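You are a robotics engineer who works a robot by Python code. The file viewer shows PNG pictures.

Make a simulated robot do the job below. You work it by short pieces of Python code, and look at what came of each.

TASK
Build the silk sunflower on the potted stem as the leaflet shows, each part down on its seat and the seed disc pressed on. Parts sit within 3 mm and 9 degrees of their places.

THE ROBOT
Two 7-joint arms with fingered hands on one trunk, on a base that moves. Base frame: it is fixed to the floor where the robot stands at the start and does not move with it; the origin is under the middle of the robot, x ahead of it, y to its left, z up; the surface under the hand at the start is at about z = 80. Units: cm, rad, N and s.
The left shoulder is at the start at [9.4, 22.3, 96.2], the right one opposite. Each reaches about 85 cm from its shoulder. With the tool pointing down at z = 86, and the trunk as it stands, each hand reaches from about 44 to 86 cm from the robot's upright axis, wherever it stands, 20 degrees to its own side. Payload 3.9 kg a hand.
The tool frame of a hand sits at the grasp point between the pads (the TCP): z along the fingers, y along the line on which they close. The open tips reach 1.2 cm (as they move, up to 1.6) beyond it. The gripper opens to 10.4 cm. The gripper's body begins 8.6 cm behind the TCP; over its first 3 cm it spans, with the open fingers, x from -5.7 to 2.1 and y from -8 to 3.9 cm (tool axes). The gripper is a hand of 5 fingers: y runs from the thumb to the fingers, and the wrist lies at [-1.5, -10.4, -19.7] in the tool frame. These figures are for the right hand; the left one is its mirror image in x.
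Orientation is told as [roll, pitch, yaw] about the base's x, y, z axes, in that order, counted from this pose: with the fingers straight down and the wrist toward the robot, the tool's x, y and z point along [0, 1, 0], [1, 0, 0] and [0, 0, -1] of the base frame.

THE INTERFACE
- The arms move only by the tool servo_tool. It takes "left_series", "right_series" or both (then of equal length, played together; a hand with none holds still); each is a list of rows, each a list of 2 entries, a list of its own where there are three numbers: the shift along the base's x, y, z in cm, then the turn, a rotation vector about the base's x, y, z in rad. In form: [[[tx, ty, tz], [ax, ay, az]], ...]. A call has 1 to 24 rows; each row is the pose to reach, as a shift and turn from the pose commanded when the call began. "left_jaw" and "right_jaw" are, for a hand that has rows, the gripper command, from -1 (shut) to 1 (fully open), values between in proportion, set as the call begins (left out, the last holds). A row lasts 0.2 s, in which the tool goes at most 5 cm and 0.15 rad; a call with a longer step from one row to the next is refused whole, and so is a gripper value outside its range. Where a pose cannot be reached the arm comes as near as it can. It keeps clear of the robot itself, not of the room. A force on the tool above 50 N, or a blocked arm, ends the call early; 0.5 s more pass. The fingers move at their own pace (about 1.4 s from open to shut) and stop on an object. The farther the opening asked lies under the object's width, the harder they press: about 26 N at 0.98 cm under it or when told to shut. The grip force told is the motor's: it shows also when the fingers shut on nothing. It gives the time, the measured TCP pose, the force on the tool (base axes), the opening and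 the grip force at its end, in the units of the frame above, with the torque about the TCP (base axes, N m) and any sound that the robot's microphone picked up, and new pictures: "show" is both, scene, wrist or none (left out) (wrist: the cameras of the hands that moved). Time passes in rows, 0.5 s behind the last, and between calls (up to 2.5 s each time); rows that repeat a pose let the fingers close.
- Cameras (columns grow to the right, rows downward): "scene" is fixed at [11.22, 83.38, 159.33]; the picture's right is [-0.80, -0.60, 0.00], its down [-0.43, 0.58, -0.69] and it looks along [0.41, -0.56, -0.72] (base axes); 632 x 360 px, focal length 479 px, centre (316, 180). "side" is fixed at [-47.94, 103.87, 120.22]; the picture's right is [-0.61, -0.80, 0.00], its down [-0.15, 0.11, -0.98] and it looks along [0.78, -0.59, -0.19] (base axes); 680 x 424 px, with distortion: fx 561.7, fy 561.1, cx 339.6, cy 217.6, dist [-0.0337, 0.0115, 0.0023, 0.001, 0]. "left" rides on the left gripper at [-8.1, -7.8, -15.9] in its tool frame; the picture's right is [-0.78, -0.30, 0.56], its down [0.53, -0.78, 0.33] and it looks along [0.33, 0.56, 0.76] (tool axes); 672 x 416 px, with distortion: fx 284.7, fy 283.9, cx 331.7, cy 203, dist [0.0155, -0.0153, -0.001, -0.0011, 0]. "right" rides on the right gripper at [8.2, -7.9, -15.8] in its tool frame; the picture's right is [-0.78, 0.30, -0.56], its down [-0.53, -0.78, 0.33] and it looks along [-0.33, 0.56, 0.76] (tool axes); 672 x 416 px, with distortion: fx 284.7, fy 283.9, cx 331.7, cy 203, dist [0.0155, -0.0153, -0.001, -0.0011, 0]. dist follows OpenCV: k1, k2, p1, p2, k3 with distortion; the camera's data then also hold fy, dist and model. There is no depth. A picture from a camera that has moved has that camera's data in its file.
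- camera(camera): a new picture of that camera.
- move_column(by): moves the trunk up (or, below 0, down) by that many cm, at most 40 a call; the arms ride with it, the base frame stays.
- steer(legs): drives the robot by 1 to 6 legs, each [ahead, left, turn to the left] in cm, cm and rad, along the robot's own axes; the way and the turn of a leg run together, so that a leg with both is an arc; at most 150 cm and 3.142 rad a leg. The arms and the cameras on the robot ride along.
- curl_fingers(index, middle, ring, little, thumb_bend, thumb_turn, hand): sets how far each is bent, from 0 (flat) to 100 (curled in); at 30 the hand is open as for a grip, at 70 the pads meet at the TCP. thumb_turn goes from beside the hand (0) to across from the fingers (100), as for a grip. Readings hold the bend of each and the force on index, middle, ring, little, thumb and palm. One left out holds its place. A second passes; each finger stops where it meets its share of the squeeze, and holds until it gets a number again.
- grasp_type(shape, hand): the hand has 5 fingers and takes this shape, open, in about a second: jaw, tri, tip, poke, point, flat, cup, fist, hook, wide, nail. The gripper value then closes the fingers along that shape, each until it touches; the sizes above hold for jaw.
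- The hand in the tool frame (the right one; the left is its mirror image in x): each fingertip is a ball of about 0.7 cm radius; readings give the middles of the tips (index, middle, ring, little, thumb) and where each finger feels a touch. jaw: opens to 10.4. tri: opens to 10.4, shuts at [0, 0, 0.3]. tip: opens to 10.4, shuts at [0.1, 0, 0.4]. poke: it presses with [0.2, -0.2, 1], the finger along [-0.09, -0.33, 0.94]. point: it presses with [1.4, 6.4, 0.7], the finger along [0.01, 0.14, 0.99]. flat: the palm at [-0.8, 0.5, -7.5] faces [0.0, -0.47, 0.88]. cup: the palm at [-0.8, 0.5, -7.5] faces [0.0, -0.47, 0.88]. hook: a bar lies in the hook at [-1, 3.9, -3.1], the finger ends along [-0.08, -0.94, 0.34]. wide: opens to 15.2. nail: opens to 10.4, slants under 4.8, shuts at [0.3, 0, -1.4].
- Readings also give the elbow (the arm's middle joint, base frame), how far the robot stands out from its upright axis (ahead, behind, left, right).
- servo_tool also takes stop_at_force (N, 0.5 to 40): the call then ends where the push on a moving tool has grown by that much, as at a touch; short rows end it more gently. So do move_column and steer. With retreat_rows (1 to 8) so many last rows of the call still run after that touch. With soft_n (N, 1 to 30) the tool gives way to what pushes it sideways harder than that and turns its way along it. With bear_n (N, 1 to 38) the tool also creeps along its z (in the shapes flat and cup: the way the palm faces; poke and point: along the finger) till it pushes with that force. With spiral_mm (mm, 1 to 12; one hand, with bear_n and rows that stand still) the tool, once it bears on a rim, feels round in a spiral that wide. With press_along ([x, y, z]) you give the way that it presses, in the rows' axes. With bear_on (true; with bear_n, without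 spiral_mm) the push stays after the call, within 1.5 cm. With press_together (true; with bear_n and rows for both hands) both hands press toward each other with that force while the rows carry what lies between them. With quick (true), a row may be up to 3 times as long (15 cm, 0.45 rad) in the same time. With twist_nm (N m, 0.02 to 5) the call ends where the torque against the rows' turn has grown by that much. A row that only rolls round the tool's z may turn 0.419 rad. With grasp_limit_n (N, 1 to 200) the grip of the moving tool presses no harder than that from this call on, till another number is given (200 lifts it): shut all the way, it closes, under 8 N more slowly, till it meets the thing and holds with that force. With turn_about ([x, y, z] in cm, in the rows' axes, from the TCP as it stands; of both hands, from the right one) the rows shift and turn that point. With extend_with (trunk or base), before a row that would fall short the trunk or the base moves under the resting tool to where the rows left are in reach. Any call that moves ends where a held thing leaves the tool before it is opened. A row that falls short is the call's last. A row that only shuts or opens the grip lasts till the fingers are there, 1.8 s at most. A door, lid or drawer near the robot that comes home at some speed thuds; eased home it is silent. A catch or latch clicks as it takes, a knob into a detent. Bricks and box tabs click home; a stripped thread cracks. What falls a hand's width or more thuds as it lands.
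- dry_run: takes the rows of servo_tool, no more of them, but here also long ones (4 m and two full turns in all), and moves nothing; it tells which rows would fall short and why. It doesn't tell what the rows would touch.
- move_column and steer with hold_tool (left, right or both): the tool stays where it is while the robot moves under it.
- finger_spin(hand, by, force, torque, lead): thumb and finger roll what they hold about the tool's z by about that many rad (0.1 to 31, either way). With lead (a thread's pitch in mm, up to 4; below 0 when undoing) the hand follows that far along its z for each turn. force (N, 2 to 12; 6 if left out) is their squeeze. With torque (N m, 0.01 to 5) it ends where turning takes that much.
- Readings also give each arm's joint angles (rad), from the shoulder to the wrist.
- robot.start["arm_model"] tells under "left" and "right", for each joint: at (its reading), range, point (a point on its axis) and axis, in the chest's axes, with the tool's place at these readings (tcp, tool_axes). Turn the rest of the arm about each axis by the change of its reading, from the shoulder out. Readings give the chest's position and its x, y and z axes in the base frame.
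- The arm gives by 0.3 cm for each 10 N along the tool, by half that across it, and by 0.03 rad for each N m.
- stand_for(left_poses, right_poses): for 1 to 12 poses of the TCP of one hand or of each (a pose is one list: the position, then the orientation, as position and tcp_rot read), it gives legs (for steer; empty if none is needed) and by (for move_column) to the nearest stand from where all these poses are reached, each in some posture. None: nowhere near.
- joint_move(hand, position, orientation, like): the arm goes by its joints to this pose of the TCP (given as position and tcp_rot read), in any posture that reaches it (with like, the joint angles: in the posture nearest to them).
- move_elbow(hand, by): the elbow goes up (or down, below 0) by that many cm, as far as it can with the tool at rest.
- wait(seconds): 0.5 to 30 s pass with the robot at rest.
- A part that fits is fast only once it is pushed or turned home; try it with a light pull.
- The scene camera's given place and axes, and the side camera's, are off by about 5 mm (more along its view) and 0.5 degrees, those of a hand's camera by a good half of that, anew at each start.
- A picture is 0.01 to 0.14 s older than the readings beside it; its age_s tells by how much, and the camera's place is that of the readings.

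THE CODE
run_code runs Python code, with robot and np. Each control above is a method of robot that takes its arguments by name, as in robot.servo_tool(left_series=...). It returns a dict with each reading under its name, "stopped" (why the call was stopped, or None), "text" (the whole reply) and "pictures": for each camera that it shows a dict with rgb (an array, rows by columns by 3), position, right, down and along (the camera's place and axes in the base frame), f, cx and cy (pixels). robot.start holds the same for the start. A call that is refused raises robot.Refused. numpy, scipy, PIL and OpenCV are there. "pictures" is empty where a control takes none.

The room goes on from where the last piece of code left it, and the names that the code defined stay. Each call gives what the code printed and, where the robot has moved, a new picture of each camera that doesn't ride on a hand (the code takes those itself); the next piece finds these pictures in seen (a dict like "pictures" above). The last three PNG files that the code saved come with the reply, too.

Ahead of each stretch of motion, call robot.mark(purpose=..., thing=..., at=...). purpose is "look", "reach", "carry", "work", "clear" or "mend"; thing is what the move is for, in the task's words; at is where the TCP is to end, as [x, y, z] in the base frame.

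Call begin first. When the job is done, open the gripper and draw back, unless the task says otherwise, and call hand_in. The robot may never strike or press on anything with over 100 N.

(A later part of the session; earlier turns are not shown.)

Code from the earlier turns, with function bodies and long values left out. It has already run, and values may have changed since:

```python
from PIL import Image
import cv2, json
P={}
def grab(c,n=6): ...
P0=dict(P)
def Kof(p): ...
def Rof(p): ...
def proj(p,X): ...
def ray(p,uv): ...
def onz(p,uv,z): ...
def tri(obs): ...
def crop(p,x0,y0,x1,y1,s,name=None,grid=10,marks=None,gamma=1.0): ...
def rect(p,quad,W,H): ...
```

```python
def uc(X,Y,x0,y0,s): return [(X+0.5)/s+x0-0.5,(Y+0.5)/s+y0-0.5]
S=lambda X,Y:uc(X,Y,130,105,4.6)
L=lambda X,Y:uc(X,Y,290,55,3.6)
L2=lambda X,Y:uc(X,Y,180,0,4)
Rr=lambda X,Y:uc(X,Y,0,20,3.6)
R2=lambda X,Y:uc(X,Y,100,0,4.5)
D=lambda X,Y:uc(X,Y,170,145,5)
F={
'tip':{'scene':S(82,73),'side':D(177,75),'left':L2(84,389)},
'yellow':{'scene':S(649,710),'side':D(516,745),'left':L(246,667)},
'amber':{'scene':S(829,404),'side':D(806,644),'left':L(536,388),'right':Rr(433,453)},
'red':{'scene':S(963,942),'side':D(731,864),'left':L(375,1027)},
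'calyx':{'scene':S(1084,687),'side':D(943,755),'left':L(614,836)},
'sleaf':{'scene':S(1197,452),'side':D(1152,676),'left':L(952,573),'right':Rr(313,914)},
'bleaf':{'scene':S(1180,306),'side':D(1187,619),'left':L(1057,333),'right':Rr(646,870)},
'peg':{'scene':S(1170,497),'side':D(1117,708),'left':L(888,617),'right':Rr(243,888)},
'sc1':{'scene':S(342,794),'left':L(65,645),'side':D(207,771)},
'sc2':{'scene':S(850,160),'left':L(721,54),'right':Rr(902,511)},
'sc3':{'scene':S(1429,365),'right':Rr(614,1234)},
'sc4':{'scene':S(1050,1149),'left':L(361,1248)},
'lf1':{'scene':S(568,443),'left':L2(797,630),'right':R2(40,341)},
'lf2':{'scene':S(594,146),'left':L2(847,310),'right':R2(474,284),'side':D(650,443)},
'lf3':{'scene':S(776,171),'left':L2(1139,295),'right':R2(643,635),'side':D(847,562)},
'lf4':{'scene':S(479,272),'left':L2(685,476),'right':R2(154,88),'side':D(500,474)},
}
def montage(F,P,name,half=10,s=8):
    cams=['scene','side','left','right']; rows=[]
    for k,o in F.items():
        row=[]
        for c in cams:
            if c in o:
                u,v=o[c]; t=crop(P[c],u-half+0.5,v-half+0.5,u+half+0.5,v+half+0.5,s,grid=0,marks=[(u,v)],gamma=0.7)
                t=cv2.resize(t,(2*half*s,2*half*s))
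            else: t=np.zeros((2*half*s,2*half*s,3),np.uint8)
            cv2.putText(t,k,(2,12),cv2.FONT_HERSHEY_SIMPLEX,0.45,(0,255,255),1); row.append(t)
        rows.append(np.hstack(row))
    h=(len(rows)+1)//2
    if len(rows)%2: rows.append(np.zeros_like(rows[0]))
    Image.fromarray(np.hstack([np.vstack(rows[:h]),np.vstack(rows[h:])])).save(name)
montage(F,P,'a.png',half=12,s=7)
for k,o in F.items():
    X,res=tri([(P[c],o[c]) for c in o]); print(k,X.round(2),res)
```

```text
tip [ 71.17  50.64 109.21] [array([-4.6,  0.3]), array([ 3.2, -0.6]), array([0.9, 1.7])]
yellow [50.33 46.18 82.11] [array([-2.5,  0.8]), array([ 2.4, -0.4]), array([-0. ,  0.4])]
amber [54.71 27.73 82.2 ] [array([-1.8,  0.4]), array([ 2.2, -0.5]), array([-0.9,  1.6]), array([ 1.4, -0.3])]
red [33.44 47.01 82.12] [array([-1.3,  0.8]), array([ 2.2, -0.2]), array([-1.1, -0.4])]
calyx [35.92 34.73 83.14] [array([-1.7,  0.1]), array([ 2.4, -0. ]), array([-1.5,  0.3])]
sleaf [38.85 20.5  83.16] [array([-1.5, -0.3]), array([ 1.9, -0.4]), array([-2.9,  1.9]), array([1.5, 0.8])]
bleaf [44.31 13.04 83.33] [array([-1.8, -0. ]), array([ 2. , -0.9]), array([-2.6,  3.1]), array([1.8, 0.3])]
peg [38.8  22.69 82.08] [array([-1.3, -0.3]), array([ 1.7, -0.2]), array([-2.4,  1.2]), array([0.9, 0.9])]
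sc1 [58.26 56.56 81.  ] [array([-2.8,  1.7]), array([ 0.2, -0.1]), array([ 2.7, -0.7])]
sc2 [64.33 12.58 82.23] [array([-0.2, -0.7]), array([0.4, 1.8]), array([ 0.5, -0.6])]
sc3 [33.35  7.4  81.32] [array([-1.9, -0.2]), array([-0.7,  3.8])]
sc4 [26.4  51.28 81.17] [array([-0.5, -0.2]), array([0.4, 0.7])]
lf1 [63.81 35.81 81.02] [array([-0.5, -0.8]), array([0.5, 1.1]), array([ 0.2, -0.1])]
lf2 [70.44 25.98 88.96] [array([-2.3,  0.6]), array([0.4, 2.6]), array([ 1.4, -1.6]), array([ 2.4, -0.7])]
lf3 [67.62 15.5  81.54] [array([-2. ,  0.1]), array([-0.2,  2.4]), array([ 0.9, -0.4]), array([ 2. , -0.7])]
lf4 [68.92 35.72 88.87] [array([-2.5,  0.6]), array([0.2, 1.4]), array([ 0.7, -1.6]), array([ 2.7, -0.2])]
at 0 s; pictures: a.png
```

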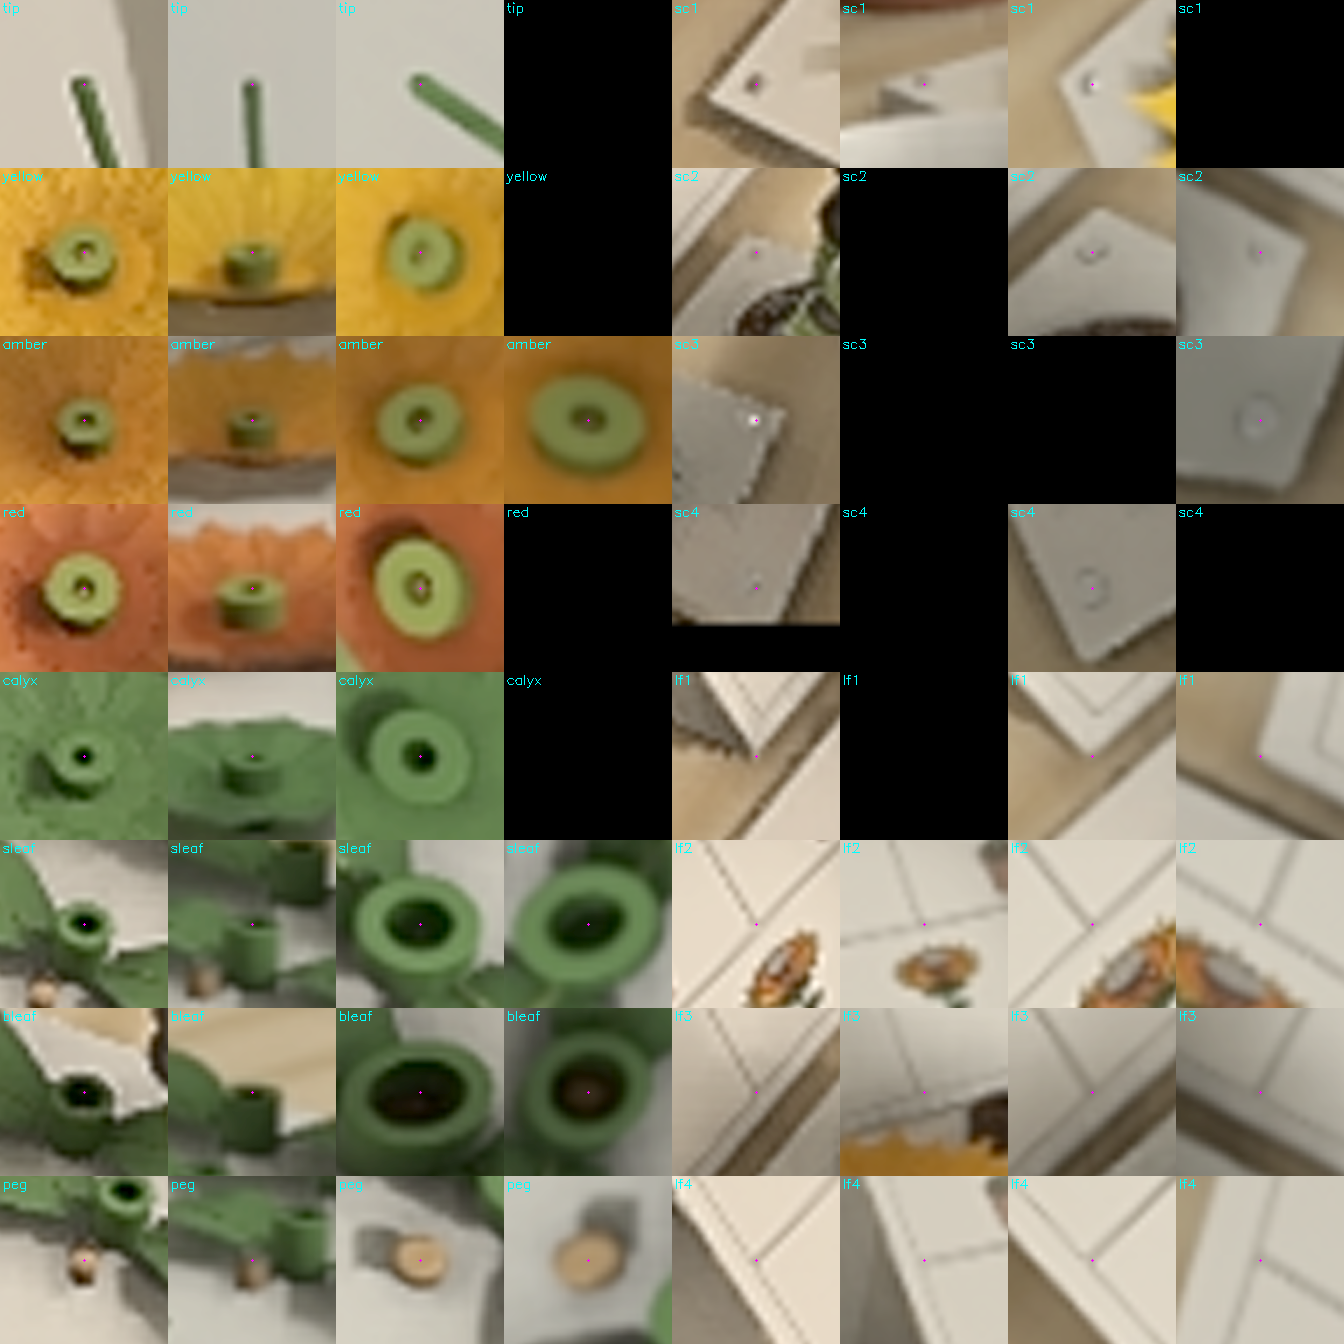

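```python
from scipy.spatial.transform import Rotation as Rot
from scipy.optimize import least_squares
R0=np.array([[0,1,0],[1,0,0],[0,0,-1.]]).T
def Rtool(rpy): return Rot.from_euler('xyz',rpy).as_matrix()@R0
def rpy_of(R): return Rot.from_matrix(R@R0.T).as_euler('xyz')
def adj(p,d):
    # d: 3 shift (cam axes), 3 rot (cam axes)
    R=Rof(p); U,_,Vt=np.linalg.svd(R); R=U@Vt
    q=dict(p); q['position']=np.array(p['position'])+R.T@d[:3]
    R2_=Rot.from_rotvec(d[3:]).as_matrix().T@R
    q['right'],q['down'],q['along']=R2_; return q
OBS=[]  # (feature, camera name, picture, uv, sigma)
for k,o in F.items():
    for c in o: OBS.append((k,c,P0[c],np.array(o[c]),0.6 if k.startswith(('sc','lf1')) else 0.3))
CAMS=['scene','side','left','right']
def BA(OBS,known=(),verbose=True):
    names=sorted(set(o[0] for o in OBS))
    X0=[tri([(o[2],o[3]) for o in OBS if o[0]==n])[0] for n in names]
    x0=np.concatenate([np.zeros(24),np.ravel(X0)])
    sg=np.array([[.5,.5,.8,.009,.009,.009]]*2+[[.3,.3,.4,.005,.005,.005]]*2).ravel()
    def f(x):
        d=x[:24].reshape(4,6); X=x[24:].reshape(-1,3); r=[x[:24]/sg]
        for k,c,p,uv,s in OBS: r.append((proj(adj(p,d[CAMS.index(c)]),X[names.index(k)])[0]-uv)/s)
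        for Xk,c,p,uv,s in known: r.append((proj(adj(p,d[CAMS.index(c)]),Xk)[0]-uv)/s)
        return np.concatenate(r)
    s=least_squares(f,x0,loss='soft_l1',f_scale=2.0)
    cov=np.linalg.inv(s.jac.T@s.jac); sd=np.sqrt(np.diag(cov))
    d=dict(zip(CAMS,s.x[:24].reshape(4,6))); X=dict(zip(names,s.x[24:].reshape(-1,3)))
    if verbose:
        for c in CAMS: print(c,d[c].round(4))
        for i,n in enumerate(names): print(n,X[n].round(2),sd[24+3*i:27+3*i].round(2))
        print('rms',np.sqrt(np.mean(s.fun[24:]**2)))
    return d,X,s
DC,XF,sol=BA(OBS)
PA={c:adj(P0[c],DC[c]) for c in CAMS}
# leaflet plane
ex=XF['lf2']-XF['lf4']; ex/=np.linalg.norm(ex)
n=np.cross(ex,XF['lf3']-XF['lf2']); n/=np.linalg.norm(n); ey=np.cross(n,ex)
print(ex,ey,n)
def planeimg(p,o,ex,ey,u0,u1,v0,v1,s):
    U,V=np.meshgrid(np.arange(u0,u1,1/s),np.arange(v0,v1,1/s))
    X=o+U[...,None]*ex+V[...,None]*ey
    uv=proj(p,X.reshape(-1,3)).reshape(U.shape+(2,)).astype(np.float32)
    return cv2.remap(p['rgb'],uv[...,0],uv[...,1],cv2.INTER_CUBIC)
ims=[planeimg(PA[c],XF['lf4'],ex,ey,-1,41,-22,10,18) for c in CAMS]
Image.fromarray(np.vstack([np.hstack(ims[:2]),np.hstack(ims[2:])])).save('a.png')
ims=[planeimg(PA[c],XF['lf4'],ex,ey,5,36,-1,9.5,48) for c in ['left','right']]
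Image.fromarray(np.vstack(ims)).save('b.png')
```

```text
scene [-0.0915 -0.1225 -0.4058 -0.0035 -0.0037 -0.0032]
side [0.2316 0.3108 0.5835 0.001  0.0024 0.0074]
left [-0.016   0.2928  0.5362  0.0008  0.0007  0.0054]
right [ 0.3739 -0.0518 -0.313  -0.0006 -0.0011 -0.0032]
amber [54.68 27.84 82.02] [0.36 0.28 0.45]
bleaf [44.34 13.03 82.93] [0.32 0.31 0.46]
calyx [35.84 34.91 83.03] [0.28 0.26 0.41]
lf1 [64.19 36.13 80.41] [0.42 0.3  0.49]
lf2 [70.48 26.03 88.77] [0.44 0.29 0.43]
lf3 [67.78 15.49 81.19] [0.45 0.32 0.49]
lf4 [68.89 35.79 88.74] [0.42 0.28 0.42]
peg [38.76 22.78 81.77] [0.3  0.28 0.44]
red [33.38 47.14 82.06] [0.28 0.28 0.4 ]
sc1 [58.14 56.61 81.01] [0.38 0.33 0.44]
sc2 [65.11 12.43 81.07] [0.47 0.34 0.54]
sc3 [33.55  7.14 80.68] [0.3  0.34 0.54]
sc4 [26.54 51.63 80.92] [0.28 0.3  0.44]
sleaf [38.8  20.58 82.86] [0.3  0.28 0.44]
tip [ 71.1   50.57 109.03] [0.41 0.29 0.33]
yellow [50.21 46.29 82.08] [0.33 0.29 0.42]
rms 0.5366983106228108
[ 0.16031996 -0.98705995  0.00318832] [-0.4888098  -0.08219871 -0.86850927] [ 0.85753279  0.13768089 -0.49566267]
at 0 s; pictures: a.png, b.png
```

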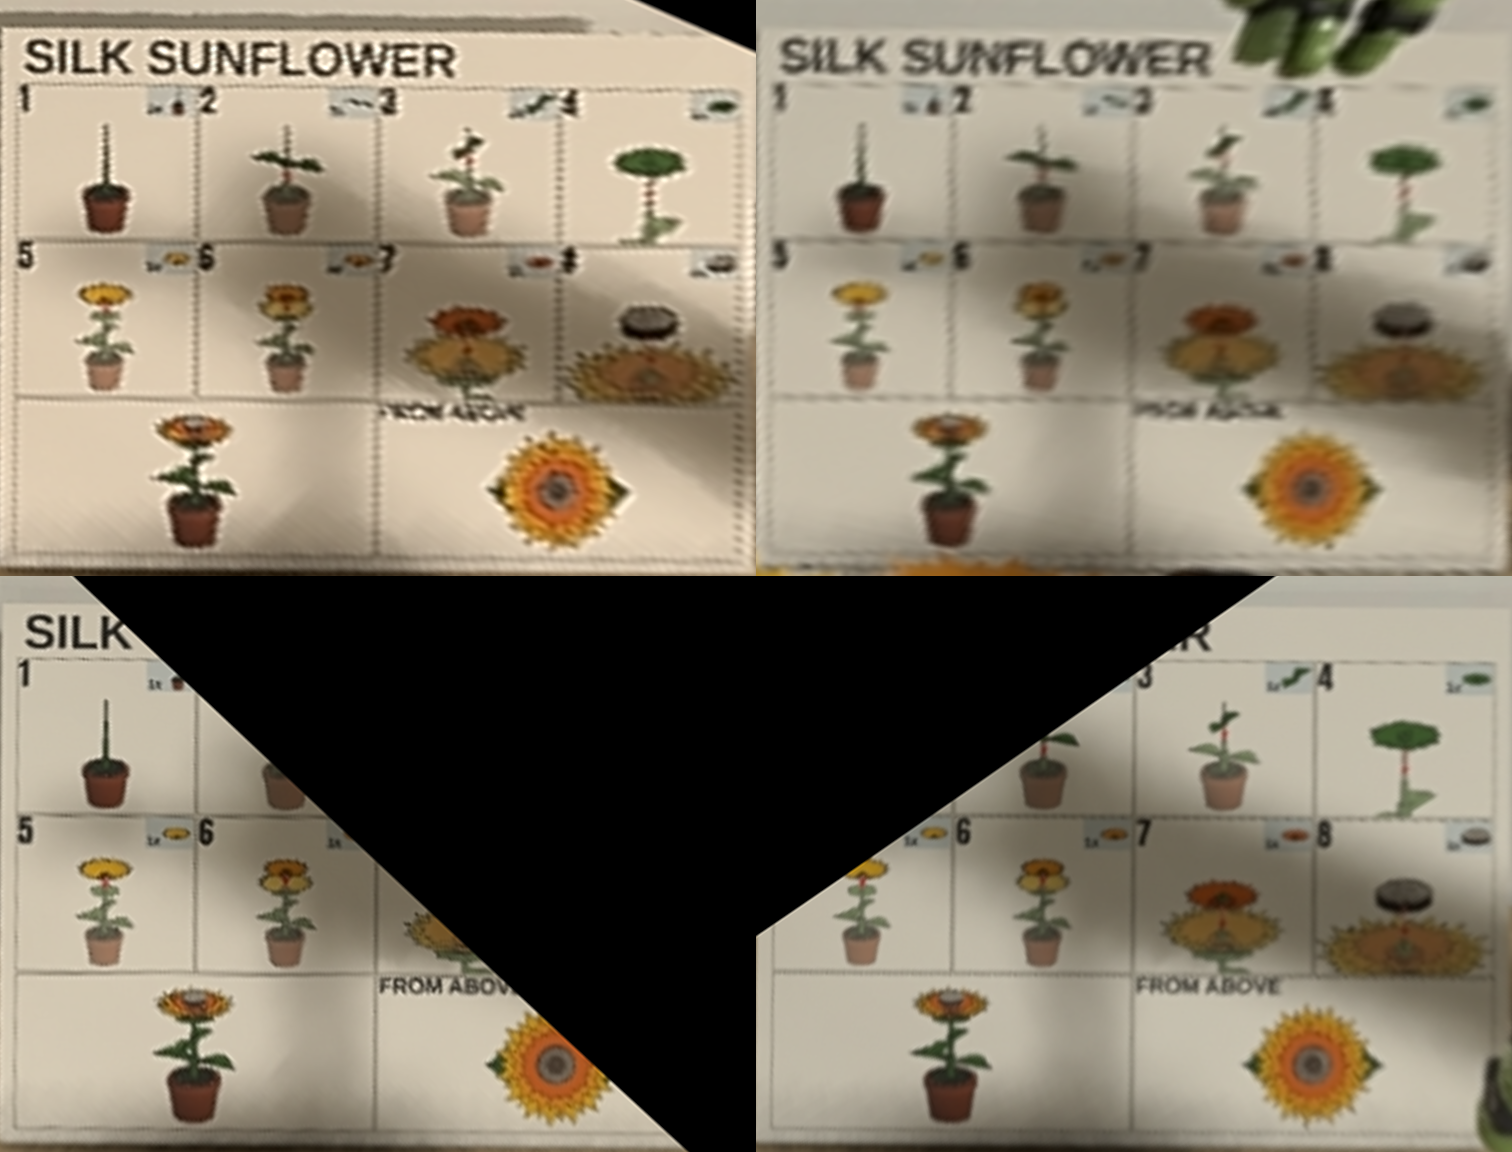

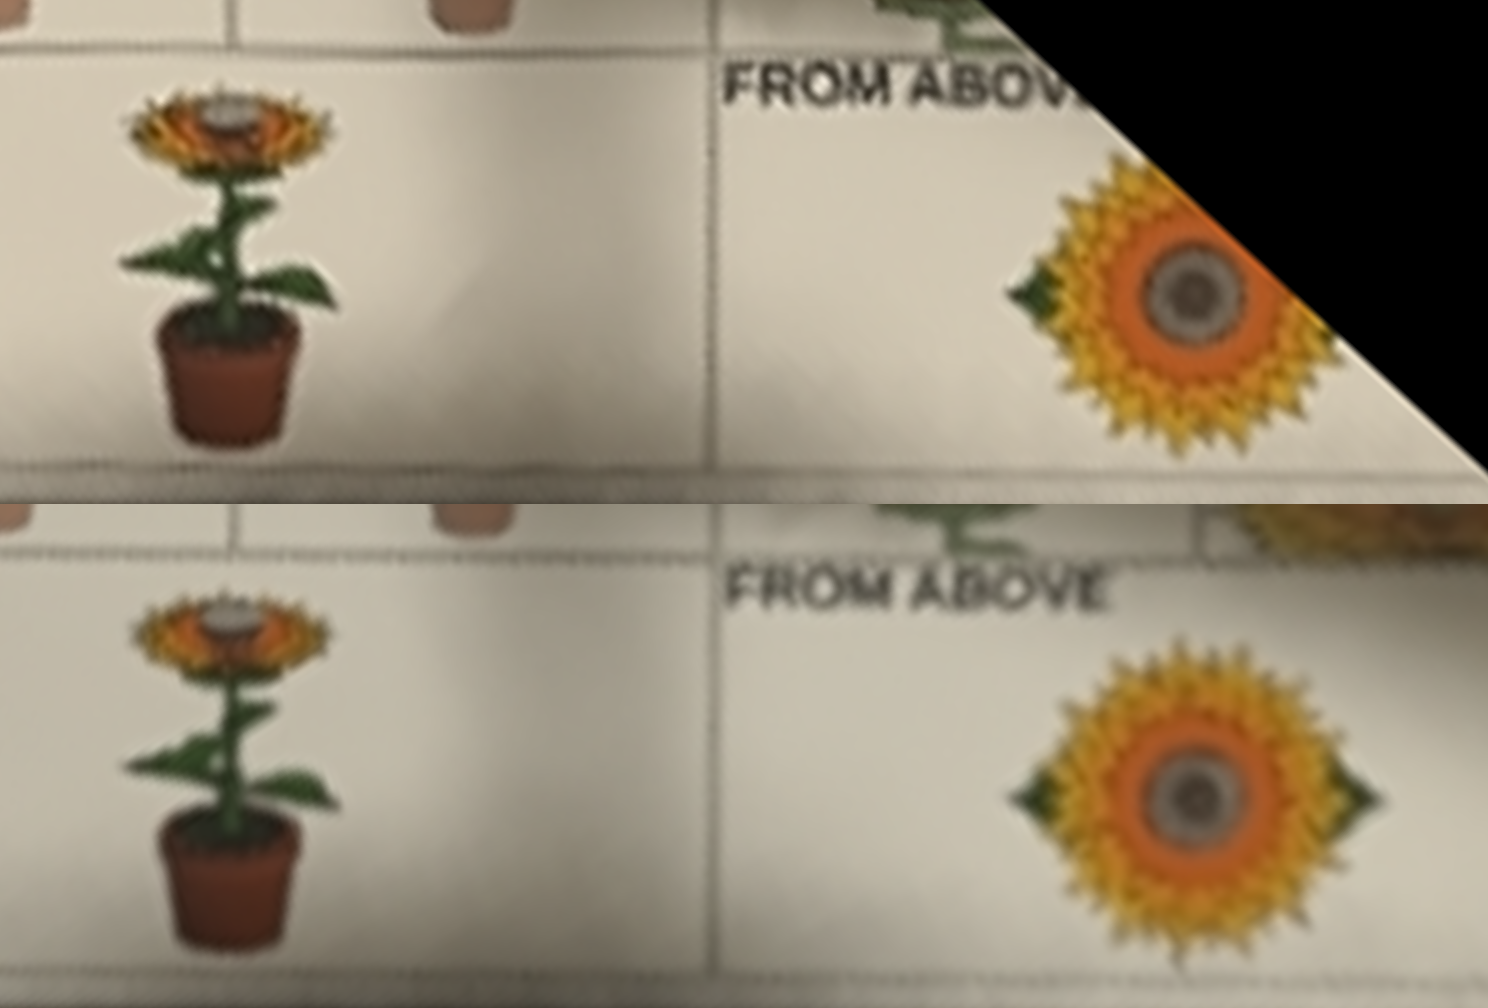

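```python
def topview(p,z,x0,x1,y0,y1,s,grid=5):
    im=planeimg(p,np.array([x1,y1,z]),np.array([0,-1.,0]),np.array([-1.,0,0]),0,y1-y0,0,x1-x0,s).copy()
    for x in range(int(np.ceil(x0/grid))*grid,int(x1),grid):
        Y=int((x1-x)*s); cv2.line(im,(0,Y),(im.shape[1],Y),(0,200,255),1); cv2.putText(im,'x%d'%x,(2,Y-2),cv2.FONT_HERSHEY_SIMPLEX,0.4,(0,0,255),1)
    for y in range(int(np.ceil(y0/grid))*grid,int(y1),grid):
        X=int((y1-y)*s); cv2.line(im,(X,0),(X,im.shape[0]),(0,200,255),1); cv2.putText(im,'y%d'%y,(X+2,12),cv2.FONT_HERSHEY_SIMPLEX,0.4,(0,0,255),1)
    return im
Image.fromarray(np.hstack([topview(PA['scene'],80,10,95,-5,80,9),topview(PA['left'],80,10,95,-5,80,9)])).save('a.png')
T=XF['tip']
ims=[]
for c in ['side','scene','left']:
    p=PA[c]; v=T-p['position']; v[2]=0; v/=np.linalg.norm(v); e=np.array([v[1],-v[0],0])
    im=planeimg(p,np.array([T[0],T[1],111]),e,np.array([0,0,-1.]),-6,6,0,33,36).copy()
    for z in range(79,111):
        Y=int((111-z)*36); cv2.line(im,(0,Y),(20,Y),(0,0,255),1); cv2.putText(im,str(z),(22,Y+4),cv2.FONT_HERSHEY_SIMPLEX,0.4,(0,0,255),1)
    for Y in range(0,im.shape[0],12): im[Y:Y+2,216]=(255,0,255)
    ims.append(im)
Image.fromarray(np.hstack(ims)).save('b.png')
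F2={'bt1':{'scene':S(992,266),'left':L(822,213),'right':Rr(746,648),'side':D(1027,609)},
'bt2':{'scene':S(1376,408),'left':L(1360,549),'right':Rr(503,1175),'side':D(1367,697)},
'st1':{'scene':S(1057,410),'left':L(804,439),'right':Rr(465,724),'side':D(1036,671)},
'st2':{'scene':S(1338,541),'left':L(1133,768),'right':Rr(139,1163),'side':D(1279,749)},
'disc':{'left':L(724,143),'right':Rr(795,537),'side':D(934,571)}}
for k,o in F2.items():
    X,res=tri([(PA[c],o[c]) for c in o]); XF[k]=X; print(k,X.round(2),res)
for a,b in [('bt1','bt2'),('st1','st2')]:
    d=XF[a]-XF[b]; print(np.degrees(np.arctan2(d[1],d[0])),np.linalg.norm(d),(XF[a]+XF[b])/2)
```

```text
bt1 [54.38 14.62 81.4 ] [array([-0.2, -0.8]), array([1. , 0.6]), array([-0.2,  0.7]), array([-0.9,  0.1])]
bt2 [34.16 11.46 81.17] [array([-0.3, -0.8]), array([-1.,  1.]), array([-0.3, -0.8]), array([1. , 0.3])]
st1 [46.29 20.95 81.33] [array([-0.3, -0.7]), array([-0.3,  0.4]), array([-0.2,  1.3]), array([-0.4,  0.1])]
st2 [31.36 20.2  81.4 ] [array([0.5, 0.2]), array([-0.3, -0.1]), array([ 0.6, -1.4]), array([ 0.3, -0.1])]
disc [59.89 15.64 82.35] [array([-1.1,  0.1]), array([ 0.1, -0. ]), array([0.6, 0.1])]
8.889538351107788 20.47246633956712 [44.27203461 13.04328481 81.28131717]
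2.861768746201884 14.9441586776688 [38.82612703 20.57487264 81.36381188]
at 0 s; pictures: a.png, b.png
```

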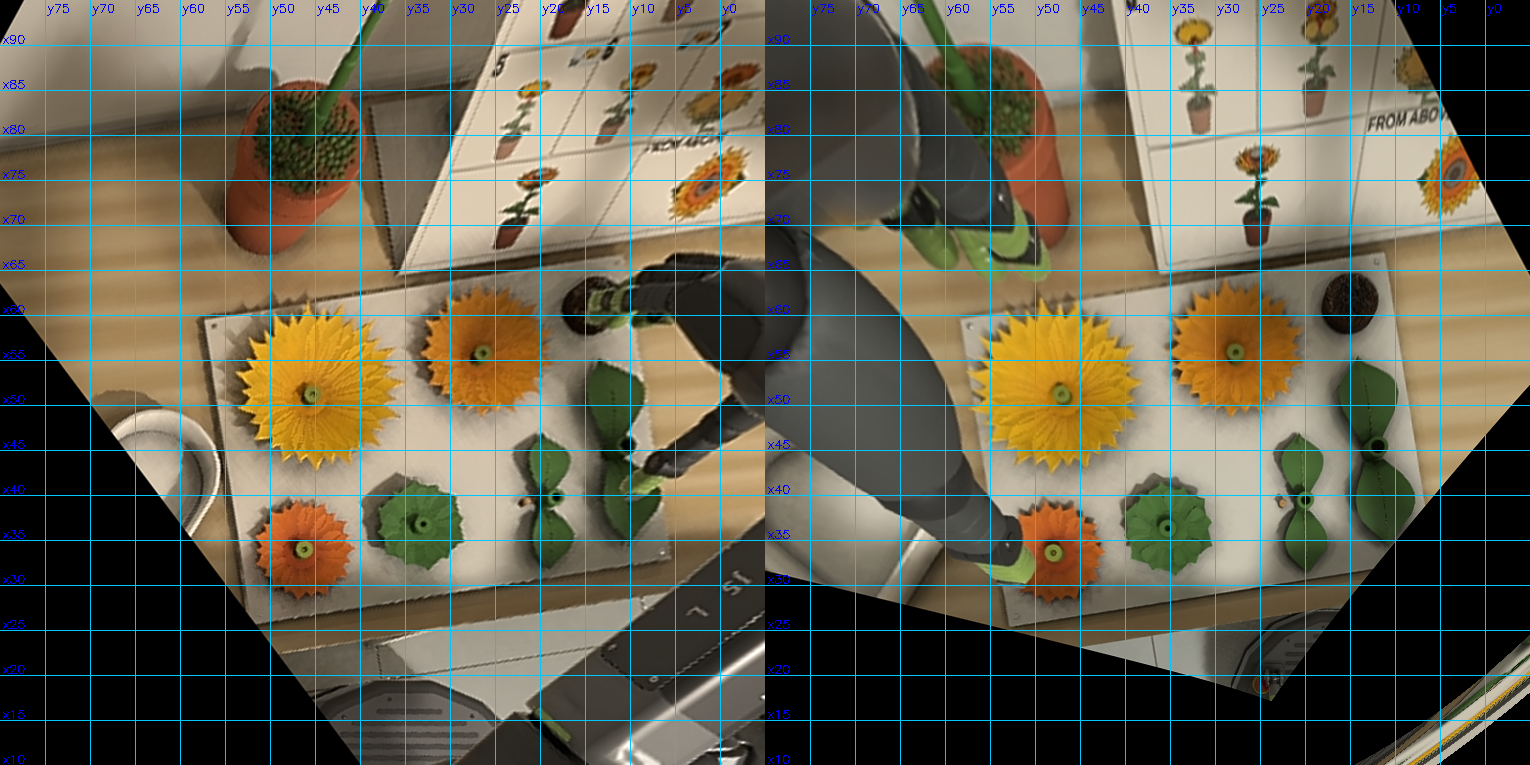

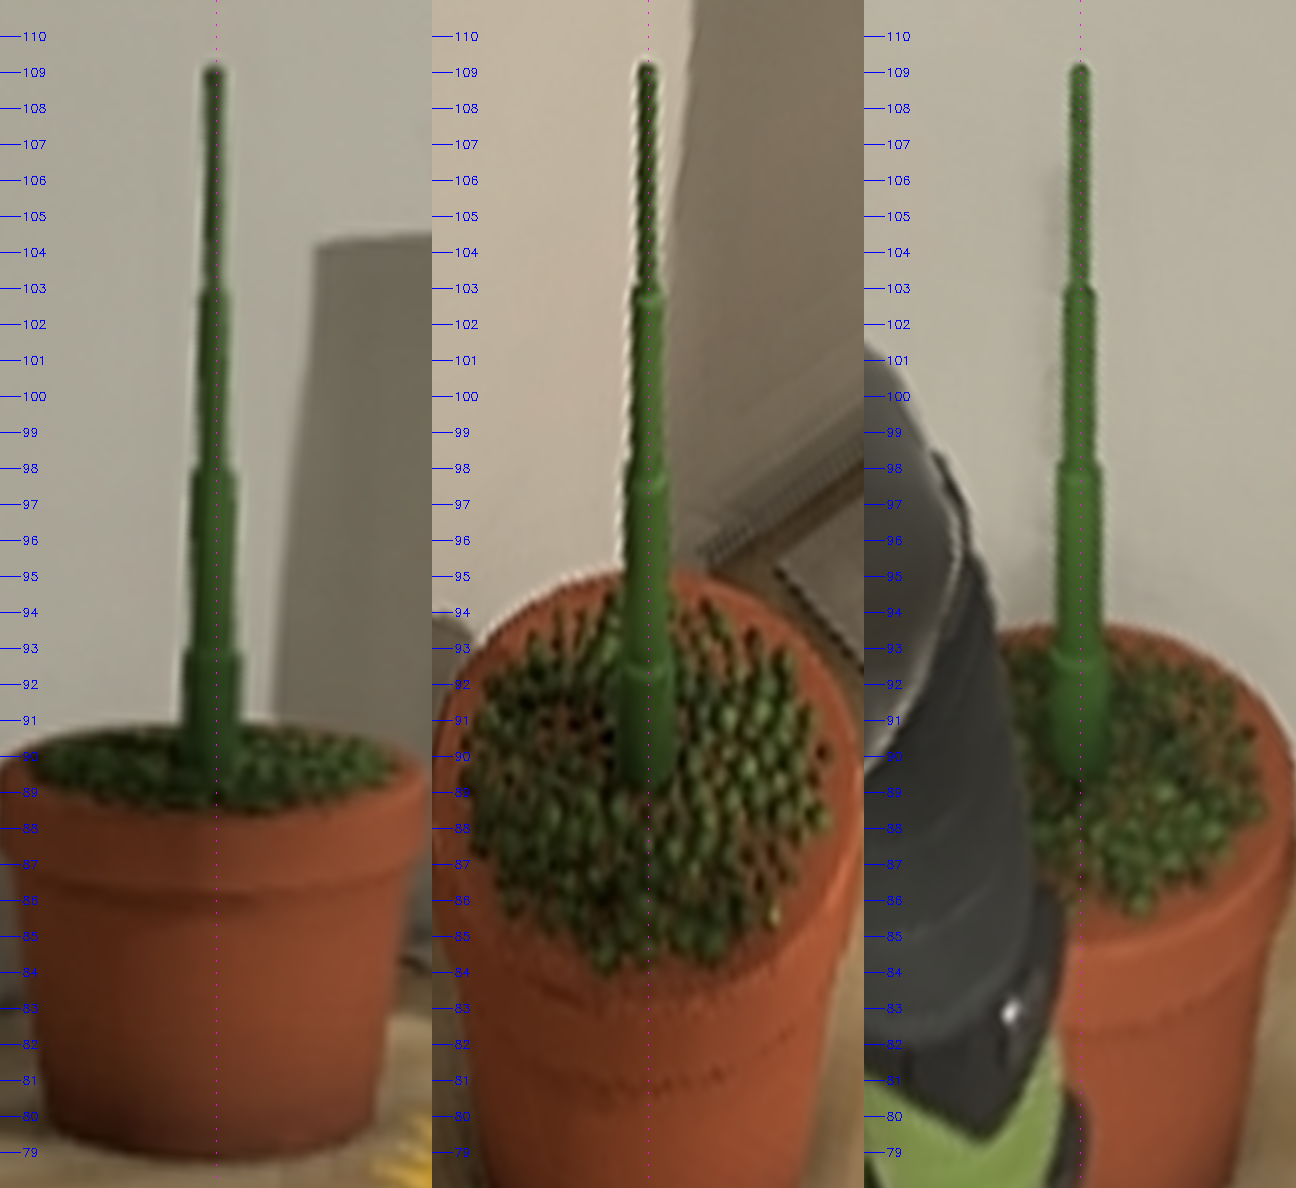

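```python
def RT(yaw,tilt=0,pitch=0,hand='left'):
    # yaw about z; tilt about the pinch axis (leans the hand to its little finger's side); pitch about tool x
    s=-1 if hand=='left' else 1
    return Rot.from_euler('z',yaw,degrees=True).as_matrix()@Rot.from_euler('y',pitch,degrees=True).as_matrix()@Rot.from_euler('x',s*tilt,degrees=True).as_matrix()@R0
def pose(p,R): return [float(v) for v in list(p)+list(rpy_of(R))]
def sf(l=None,r=None):
    kw={}
    if l: kw['left_poses']=l
    if r: kw['right_poses']=r
    try:
        return robot.stand_for(**kw)['text']
    except Exception as e: return 'ERR '+str(e)
tx,ty=71.1,50.57
print('top straight',sf([pose([tx,ty,113],RT(9))]))
print('top tilt',sf([pose([tx,ty,113],RT(9,30))]))
print('top yaw30',sf([pose([tx,ty,113],RT(30))]))
print('top yaw-81',sf([pose([tx,ty,113],RT(-81))]))
print('bleaf pick',sf([pose([44.3,13,82.3],RT(-81,30))]))
print('bleaf pick 99',sf([pose([44.3,13,82.3],RT(99,30))]))
print('bleaf both',sf([pose([44.3,13,82.3],RT(-81,30)),pose([tx,ty,113],RT(9,30)),pose([tx,ty,94],RT(9,30))]))
allp=[pose([44.3,13,82.3],RT(-81,30)),pose([tx,ty,113],RT(9,30)),pose([tx,ty,94],RT(9,30)),pose([38.8,20.6,82.3],RT(-87,15)),pose([tx,ty,113],RT(-81,15)),pose([tx,ty,114],RT(0)),
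pose([35.8,34.9,82.5],RT(-20)),pose([50.2,46.3,81.6],RT(-20)),pose([33.4,47.1,81.6],RT(-20)),pose([54.7,27.8,81.6],RT(-20)),pose([59.9,15.6,81.6],RT(-20))]
print('all',sf(allp))
print('right top',sf(None,[pose([tx,ty,113],RT(30,0,0,'right'))]))
```

```text
top straight legs: [[15.0, 15.0, 0.0]]
by: 10.0
top tilt legs: [[15.0, 15.0, 0.0]]
by: 10.0
top yaw30 legs: [[15.0, 15.0, 0.0]]
by: 10.0
top yaw-81 legs: [[22.5, 30.0, 0.0]]
by: 20.0
bleaf pick legs: []
by: 0.0
bleaf pick 99 legs: []
by: 0.0
bleaf both legs: [[15.0, 15.0, 0.0]]
by: 10.0
all legs: [[7.5, 60.0, 0.0], [0.0, 0.0, -1.047]]
by: 20.0
right top legs: [[22.5, 37.5, 0.0]]
by: 20.0
at 0 s; pictures: scene, side
```

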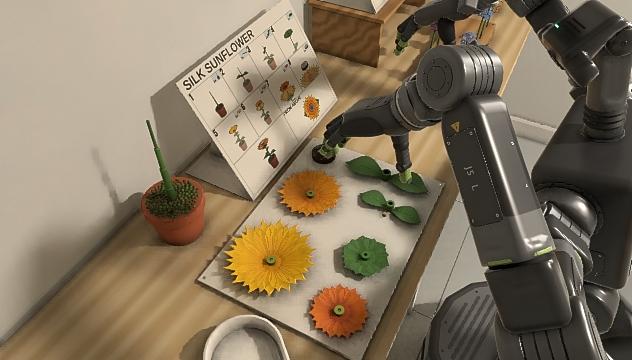

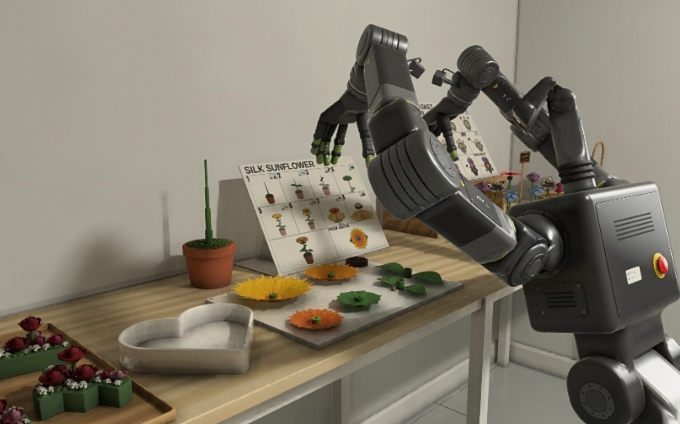

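```python
AM=robot.start['arm_model']
def fk(q,hand='left',full=False):
    m=AM[hand]; R=np.eye(3); t=np.zeros(3); pts=[]; axs=[]
    for i in range(7):
        a=np.array(m['axis'][i]); a=a/np.linalg.norm(a); p=np.array(m['point'][i])
        pts.append(R@p+t); axs.append(R@a)
        Ri=cv2.Rodrigues(a*(q[i]-m['at'][i]))[0]
        t=R@(p-Ri@p)+t; R=R@Ri
    p=R@np.array(m['tcp'])+t; Rt=R@np.array(m['tool_axes']).T
    return (p,Rt,np.array(pts),np.array(axs)) if full else (p,Rt)
st=robot.start
def chest(r): return np.array(r['chest position']),np.array(r['chest axes']).T
cp,cR=chest(st)
p,R,pts,axs=fk(st['left_joint angles'],'left',True); print(cp+cR@p, (cR@R).round(3)); print((pts@cR.T+cp).round(1))
p,R,pts,axs=fk(st['right_joint angles'],'right',True); print((pts@cR.T+cp).round(1))
def rowto(r,hand,p,R):
    p0=np.array(r[hand+'_position']); Rc=Rtool(r[hand+'_tcp_rot'])
    return [list(map(float,np.array(p)-p0)),list(map(float,Rot.from_matrix(R@Rc.T).as_rotvec()))]
for nm,p,R in [('top9',[tx,ty,112],RT(9)),('top9t30',[tx,ty,112],RT(9,30)),('top35',[tx,ty,112],RT(35)),('top45t30',[tx,ty,112],RT(45,30)),('top65t30',[tx,ty,112],RT(65,30)),('top75t45',[tx,ty,112],RT(75,45)),
  ('sl58',[38.8,20.6,82.3],RT(58,30)),('sl-52',[38.8,20.6,82.3],RT(-52,15)),('bl-50',[44.3,13,82.3],RT(-50,30)),('bl-81',[44.3,13,82.3],RT(-81,30)),('red',[33.4,47.1,81.6],RT(0)),('cal',[35.8,34.9,82.4],RT(0))]:
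    print(nm, robot.dry_run(left_series=[rowto(st,'left',p,R)])['text'])
# table legs
for uv in [(478,335),(486,335),(501,365),(509,365)]:
    print(uv,onz(PA['side'],uv,0).round(0), ray(PA['side'],uv).round(3))
crop(P0['side'],300,230,680,424,4,'a.png',grid=20,gamma=0.7)
```

```text
[ 35.8407672   36.97775397 110.53672952] [[ 0.     1.    -0.   ]
 [ 1.     0.     0.001]
 [ 0.002 -0.    -1.   ]]
[[  9.4  15.4  96.2]
 [  9.4  22.4  96.2]
 [  7.6  31.  100.5]
 [  4.8  50.9 111.8]
 [ 11.4  48.  118.6]
 [ 25.4  38.4 130.3]
 [ 28.7  38.5 125.9]]
[[  9.4 -15.3  96.2]
 [  9.4 -22.2  96.2]
 [ 17.4 -22.8 101.8]
 [ 35.7 -22.4 115.8]
 [ 35.8 -14.  120.9]
 [ 32.6   4.5 129.4]
 [ 35.9   4.5 125. ]]
top9 left hand would fall short: row 1 (row 1: joint 2 at its end (1 is at the shoulder); short by 6.7 cm and 0.017 rad; no clear posture reaches the last pose from here; it does with the base 10.0 cm ahead and 0.0 to the left and the trunk moved by 15.0; it does with the tool turned by [0.419, -0.314, 0.0] rad about the base axes; with extend_with the robot looks for a place from which the rows are in reach)
left fingertips at the last pose, as now bent (base frame): [[76.8, 50.8, 111.8], [76.7, 52.5, 111.7], [76.5, 54.2, 112.1], [76.0, 55.6, 114.0], [65.2, 49.5, 111.9]]
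top9t30 left hand would fall short: row 1 (row 1: joint 2 at its end (1 is at the shoulder); short by 8.2 cm and 0.122 rad; no clear posture reaches the last pose from here; it does with the base 20.0 cm ahead and 0.0 to the left; it does with the tool turned by [0.07, -0.454, 0.262] rad about the base axes; with extend_with the robot looks for a place from which the rows are in reach)
left fingertips at the last pose, as now bent (base frame): [[76.9, 50.7, 112.2], [76.7, 52.2, 111.2], [76.6, 53.8, 110.7], [75.9, 56.0, 111.6], [65.2, 49.4, 111.9]]
top35 left hand would fall short: row 1 (row 1: joint 2 at its end (1 is at the shoulder); short by 6.4 cm and 0.105 rad; no clear posture reaches the last pose from here; it does with the base 10.0 cm ahead and 0.0 to the left and the trunk moved by 15.0; it does with the tool turned by [0.297, -0.436, 0.0] rad about the base axes; with extend_with the robot looks for a place from which the rows are in reach)
left fingertips at the last pose, as now bent (base frame): [[76.1, 53.3, 111.8], [75.2, 54.8, 111.7], [74.3, 56.2, 112.1], [73.2, 57.3, 114.0], [66.2, 47.1, 111.9]]
top45t30 every row is in reach
left fingertips at the last pose, as now bent (base frame): [[75.6, 54.1, 112.2], [74.7, 55.2, 111.2], [73.5, 56.4, 110.7], [71.7, 57.8, 111.6], [66.9, 46.2, 111.9]]
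top65t30 every row is in reach
left fingertips at the last pose, as now bent (base frame): [[74.1, 55.5, 112.2], [72.8, 56.1, 111.2], [71.3, 56.9, 110.7], [69.2, 57.6, 111.6], [68.6, 45.1, 111.9]]
top75t45 every row is in reach
left fingertips at the last pose, as now bent (base frame): [[73.1, 55.9, 112.3], [72.1, 56.3, 111.1], [70.6, 56.8, 110.1], [68.3, 57.1, 110.4], [69.6, 44.7, 112.0]]
sl58 left hand would fall short: row 1 (row 1: joint 4 at its end (1 is at the shoulder); short by 15.5 cm and 0.524 rad; the last pose is in reach with the trunk moved by 15.0 cm; with extend_with the robot looks for a place from which the rows are in reach)
left fingertips at the last pose, as now bent (base frame): [[42.4, 25.1, 82.5], [41.2, 25.9, 81.5], [39.8, 26.9, 81.0], [37.8, 27.8, 81.9], [35.7, 15.4, 82.2]]
sl-52 every row is in reach
left fingertips at the last pose, as now bent (base frame): [[41.8, 15.5, 82.3], [43.1, 16.5, 81.7], [44.6, 17.5, 81.7], [45.9, 18.9, 83.2], [35.0, 25.1, 82.2]]
bl-50 every row is in reach
left fingertips at the last pose, as now bent (base frame): [[47.4, 8.0, 82.5], [48.6, 8.9, 81.5], [49.9, 9.9, 81.0], [51.5, 11.6, 81.9], [40.3, 17.4, 82.2]]
bl-81 every row is in reach
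left fingertips at the last pose, as now bent (base frame): [[44.5, 7.1, 82.5], [45.9, 7.2, 81.5], [47.6, 7.4, 81.0], [49.7, 8.0, 81.9], [43.2, 18.7, 82.2]]
red every row is in reach
left fingertips at the last pose, as now bent (base frame): [[39.1, 46.4, 81.4], [39.2, 48.1, 81.3], [39.3, 49.8, 81.7], [39.0, 51.3, 83.6], [27.4, 47.0, 81.5]]
cal left hand would fall short: row 1 (row 1: joint 4 at its end (1 is at the shoulder); short by 2.8 cm and 0.0 rad; the last pose is in reach with the trunk moved by -10.0 cm; with extend_with the robot looks for a place from which the rows are in reach)
left fingertips at the last pose, as now bent (base frame): [[41.5, 34.2, 82.2], [41.6, 35.9, 82.1], [41.7, 37.6, 82.5], [41.4, 39.1, 84.4], [29.8, 34.8, 82.3]]
(478, 335) [ 134. -129.   -0.] [ 0.57  -0.73  -0.377]
(486, 335) [ 131. -132.    0.] [ 0.56  -0.738 -0.376]
(501, 365) [ 103. -108.    0.] [ 0.528 -0.739 -0.418]
(509, 365) [ 101. -111.    0.] [ 0.518 -0.747 -0.417]
at 0 s; pictures: scene, side, a.png
```

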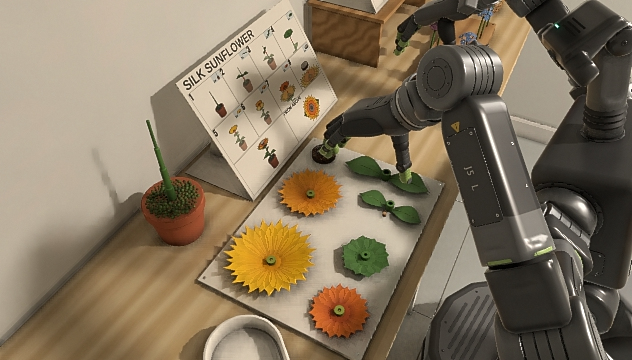

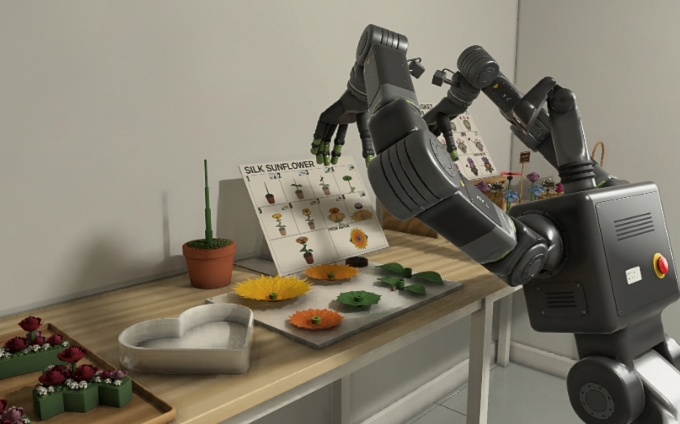

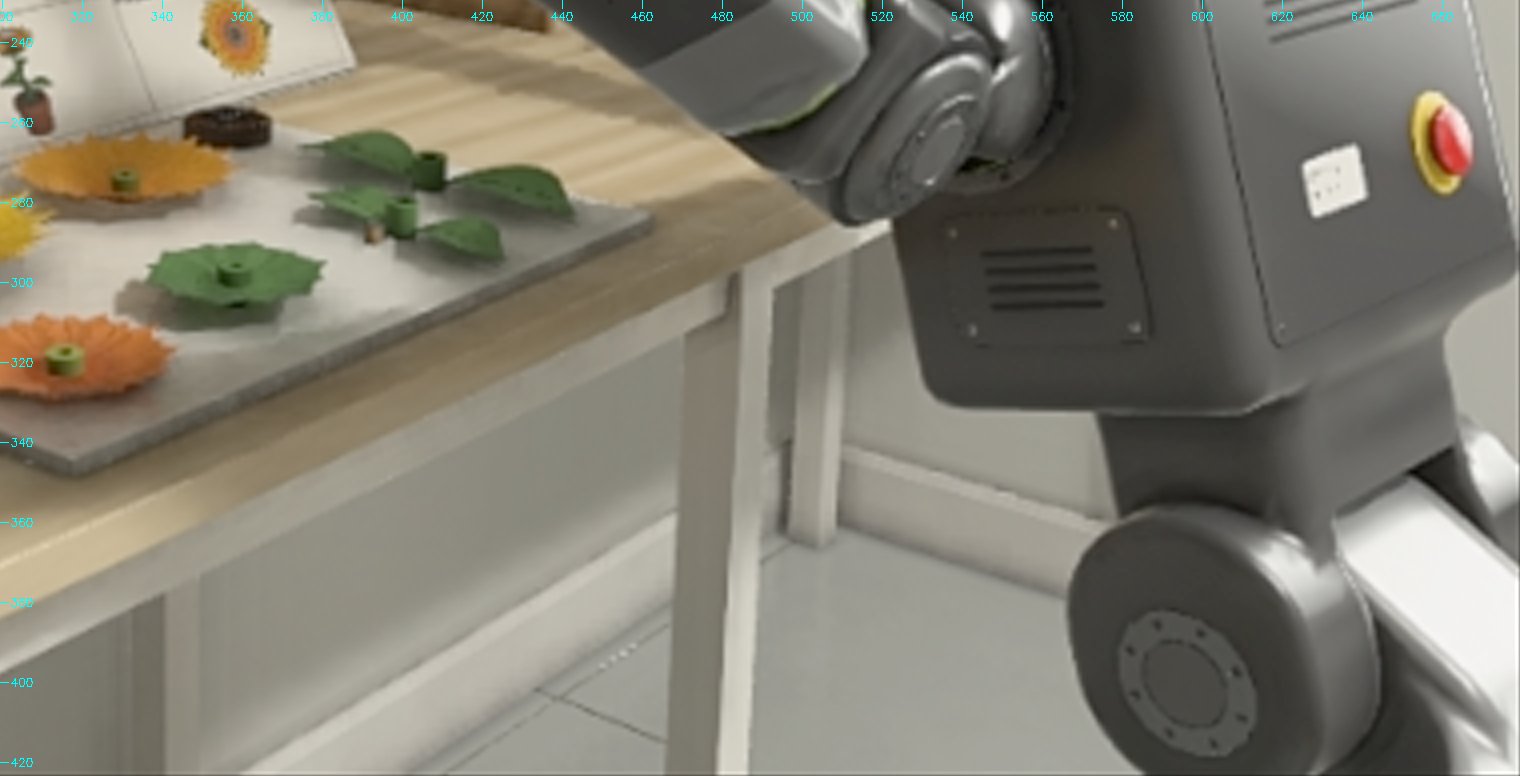

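```python
import re
def dr(r,p,R,hand='left'):
    t=robot.dry_run(**{hand+'_series':[rowto(r,hand,p,R)]})['text'].split('\n')[0]
    if 'every row' in t: return 'OK'
    m=re.search(r'short by ([\d.]+) cm and ([\d.]+)',t); s='short %s/%s'%m.groups() if m else ''
    m=re.search(r'last pose is in reach ([^;]*)',t)
    if m: s+=' -> '+m.group(1)
    j=re.search(r'row 1: ([^;(]*)',t)
    return s+' ['+(j.group(1) if j else t)+']'
for tilt in [0,10,15,20,25,30]:
    for yaw in [20,40,60,80]:
        print(tilt,yaw,dr(st,[tx,ty,111.5],RT(yaw,tilt)))
for uv in [(470,283),(440,310),(425,345),(490,282)]:
    print(uv,[onz(PA['scene'],uv,z).round(0) for z in (20,30,40)])
for uv in [(604,365),(620,320),(668,287),(615,410)]:
    print(uv,[onz(PA['left'],uv,z).round(0) for z in (20,30,40)])
```

```text
0 20 short 6.3/0.07 [joint 2 at its end ]
0 40 short 6.3/0.122 [joint 2 at its end ]
0 60 short 7.4/0.209 [joint 2 at its end ]
0 80 short 8.8/0.332 [joint 2 at its end ]
10 20 short 5.7/0.07 [joint 2 at its end ]
10 40 short 4.4/0.087 [joint 2 at its end ]
10 60 short 5.1/0.157 [joint 2 at its end ]
10 80 short 6.2/0.227 [joint 2 at its end ]
15 20 short 5.7/0.07 [joint 2 at its end ]
15 40 short 3.8/0.07 [joint 2 at its end ]
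15 60 short 3.2/0.087 [joint 2 at its end ]
15 80 short 4.5/0.175 [joint 2 at its end ]
20 20 short 5.7/0.087 [joint 2 at its end ]
20 40 short 3.0/0.07 [joint 2 at its end ]
20 60 short 2.0/0.052 -> with the trunk moved by 5.0 cm [joint 2 at its end ]
20 80 short 3.4/0.122 [joint 2 at its end ]
25 20 short 5.6/0.087 [joint 2 at its end ]
25 40 short 2.0/0.052 -> with the trunk moved by 10.0 cm [joint 2 at its end ]
25 60 OK
25 80 short 1.6/0.052 [joint 2 at its end ]
30 20 short 5.5/0.087 [joint 2 at its end ]
30 40 short 1.0/0.017 -> with the trunk moved by 5.0 cm [joint 2 at its end ]
30 60 OK
30 80 OK
(470, 283) [array([ 22., -16.,  20.]), array([21., -9., 30.]), array([20., -2., 40.])]
(440, 310) [array([25., -1., 20.]), array([24.,  5., 30.]), array([23., 11., 40.])]
(425, 345) [array([23., 12., 20.]), array([23., 17., 30.]), array([22., 22., 40.])]
(490, 282) [array([ 16., -21.,  20.]), array([ 16., -13.,  30.]), array([16., -6., 40.])]
(604, 365) [array([16., 22., 20.]), array([17., 23., 30.]), array([18., 23., 40.])]
(620, 320) [array([23., 13., 20.]), array([24., 14., 30.]), array([24., 16., 40.])]
(668, 287) [array([26., -0., 20.]), array([26.,  2., 30.]), array([26.,  5., 40.])]
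(615, 410) [array([ 7., 26., 20.]), array([ 9., 26., 30.]), array([11., 27., 40.])]
at 0 s; pictures: scene, side
```

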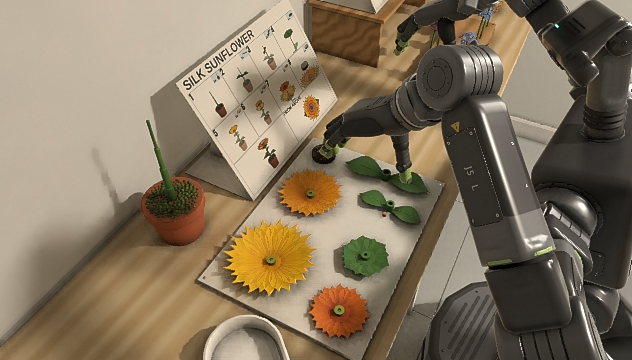

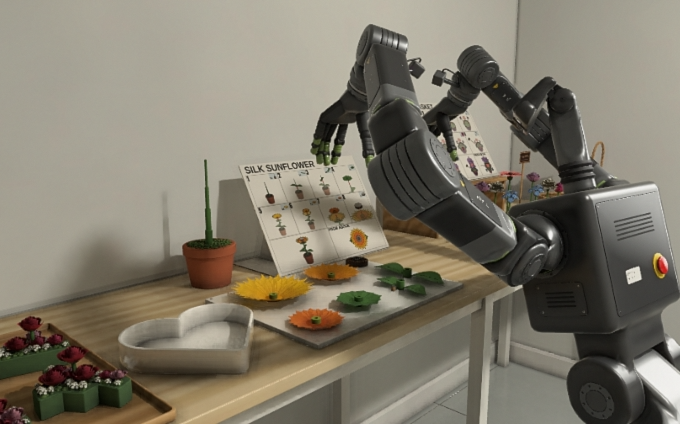

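```python
robot.mark(purpose='reach',thing='large leaf pair',at=[44.3,13.0,82.4])
r=robot.grasp_type(shape='tip',hand='left'); print(r['text'])
for c in ['scene','side','left']: P[c]=grab(c,4)
crop(P['side'],290,60,400,180,10,'a.png',gamma=0.6)
crop(P['scene'],300,80,440,200,9,'b.png',gamma=0.6)
crop(P['left'],100,100,460,416,3.5,'c.png',grid=20,gamma=0.7)
```

```text
time: 0.9
left_position: [35.95, 37.14, 110.36]
left_tcp_rot: [-0.003, 0.001, -0.001]
left_wrist_force: [-0.2, -0.7, -0.7]
left_ft_torque: [0.02, 0.01, -0.02]
left_gripper_width: 10.34
left_finger_force: 0.0
left_shape: tip
left_bend: [31.0, 90.0, 92.0, 92.0, 30.0, 97.0]
left_finger forces: [0.0, 0.0, 0.1, 0.0, 0.1, 0.1]
left_fingertips: [[0.05, 5.78, 0.3], [0.87, -0.33, -4.14], [2.47, -0.85, -5.02], [3.58, -1.02, -5.43], [-0.05, -5.94, 0.1]]
left_joint angles: [0.695, 2.058, 0.489, 1.861, 2.079, -1.616, 0.482]
left_elbow: [4.94, 50.88, 111.66]
right_position: [43.17, 6.16, 109.58]
right_tcp_rot: [-0.002, 0.002, -0.001]
right_wrist_force: [-0.2, -1.0, 0.1]
right_ft_torque: [-0.01, -0.01, 0.02]
right_gripper_width: 10.37
right_finger_force: 0.1
right_shape: jaw
right_bend: [30.0, 30.0, 30.0, 30.0, 30.0, 97.0]
right_finger forces: [0.0, 0.0, 0.0, 0.1, 0.0, 0.1]
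right_fingertips: [[0.49, 5.83, 0.38], [-1.13, 5.91, 0.38], [-2.73, 5.93, 0.03], [-4.31, 5.68, -1.92], [0.12, -5.93, 0.16]]
right_joint angles: [2.485, 0.061, -1.129, 1.515, -1.63, 2.009, -1.709]
right_elbow: [35.58, -22.15, 115.94]
trunk travel left (down, up): [-10.0, 29.1]
robot x, y, heading: [-0.04, -0.16, -0.001]
stands out: [50.8, 44.6, 58.8, 29.0]
chest position: [5.68, 0.26, 97.31]
chest axes: [[0.955, -0.0006, -0.2967], [0.0, 1.0, -0.002], [0.2967, 0.002, 0.955]]
at 1 s; pictures: scene, side, a.png, b.png, c.png
```

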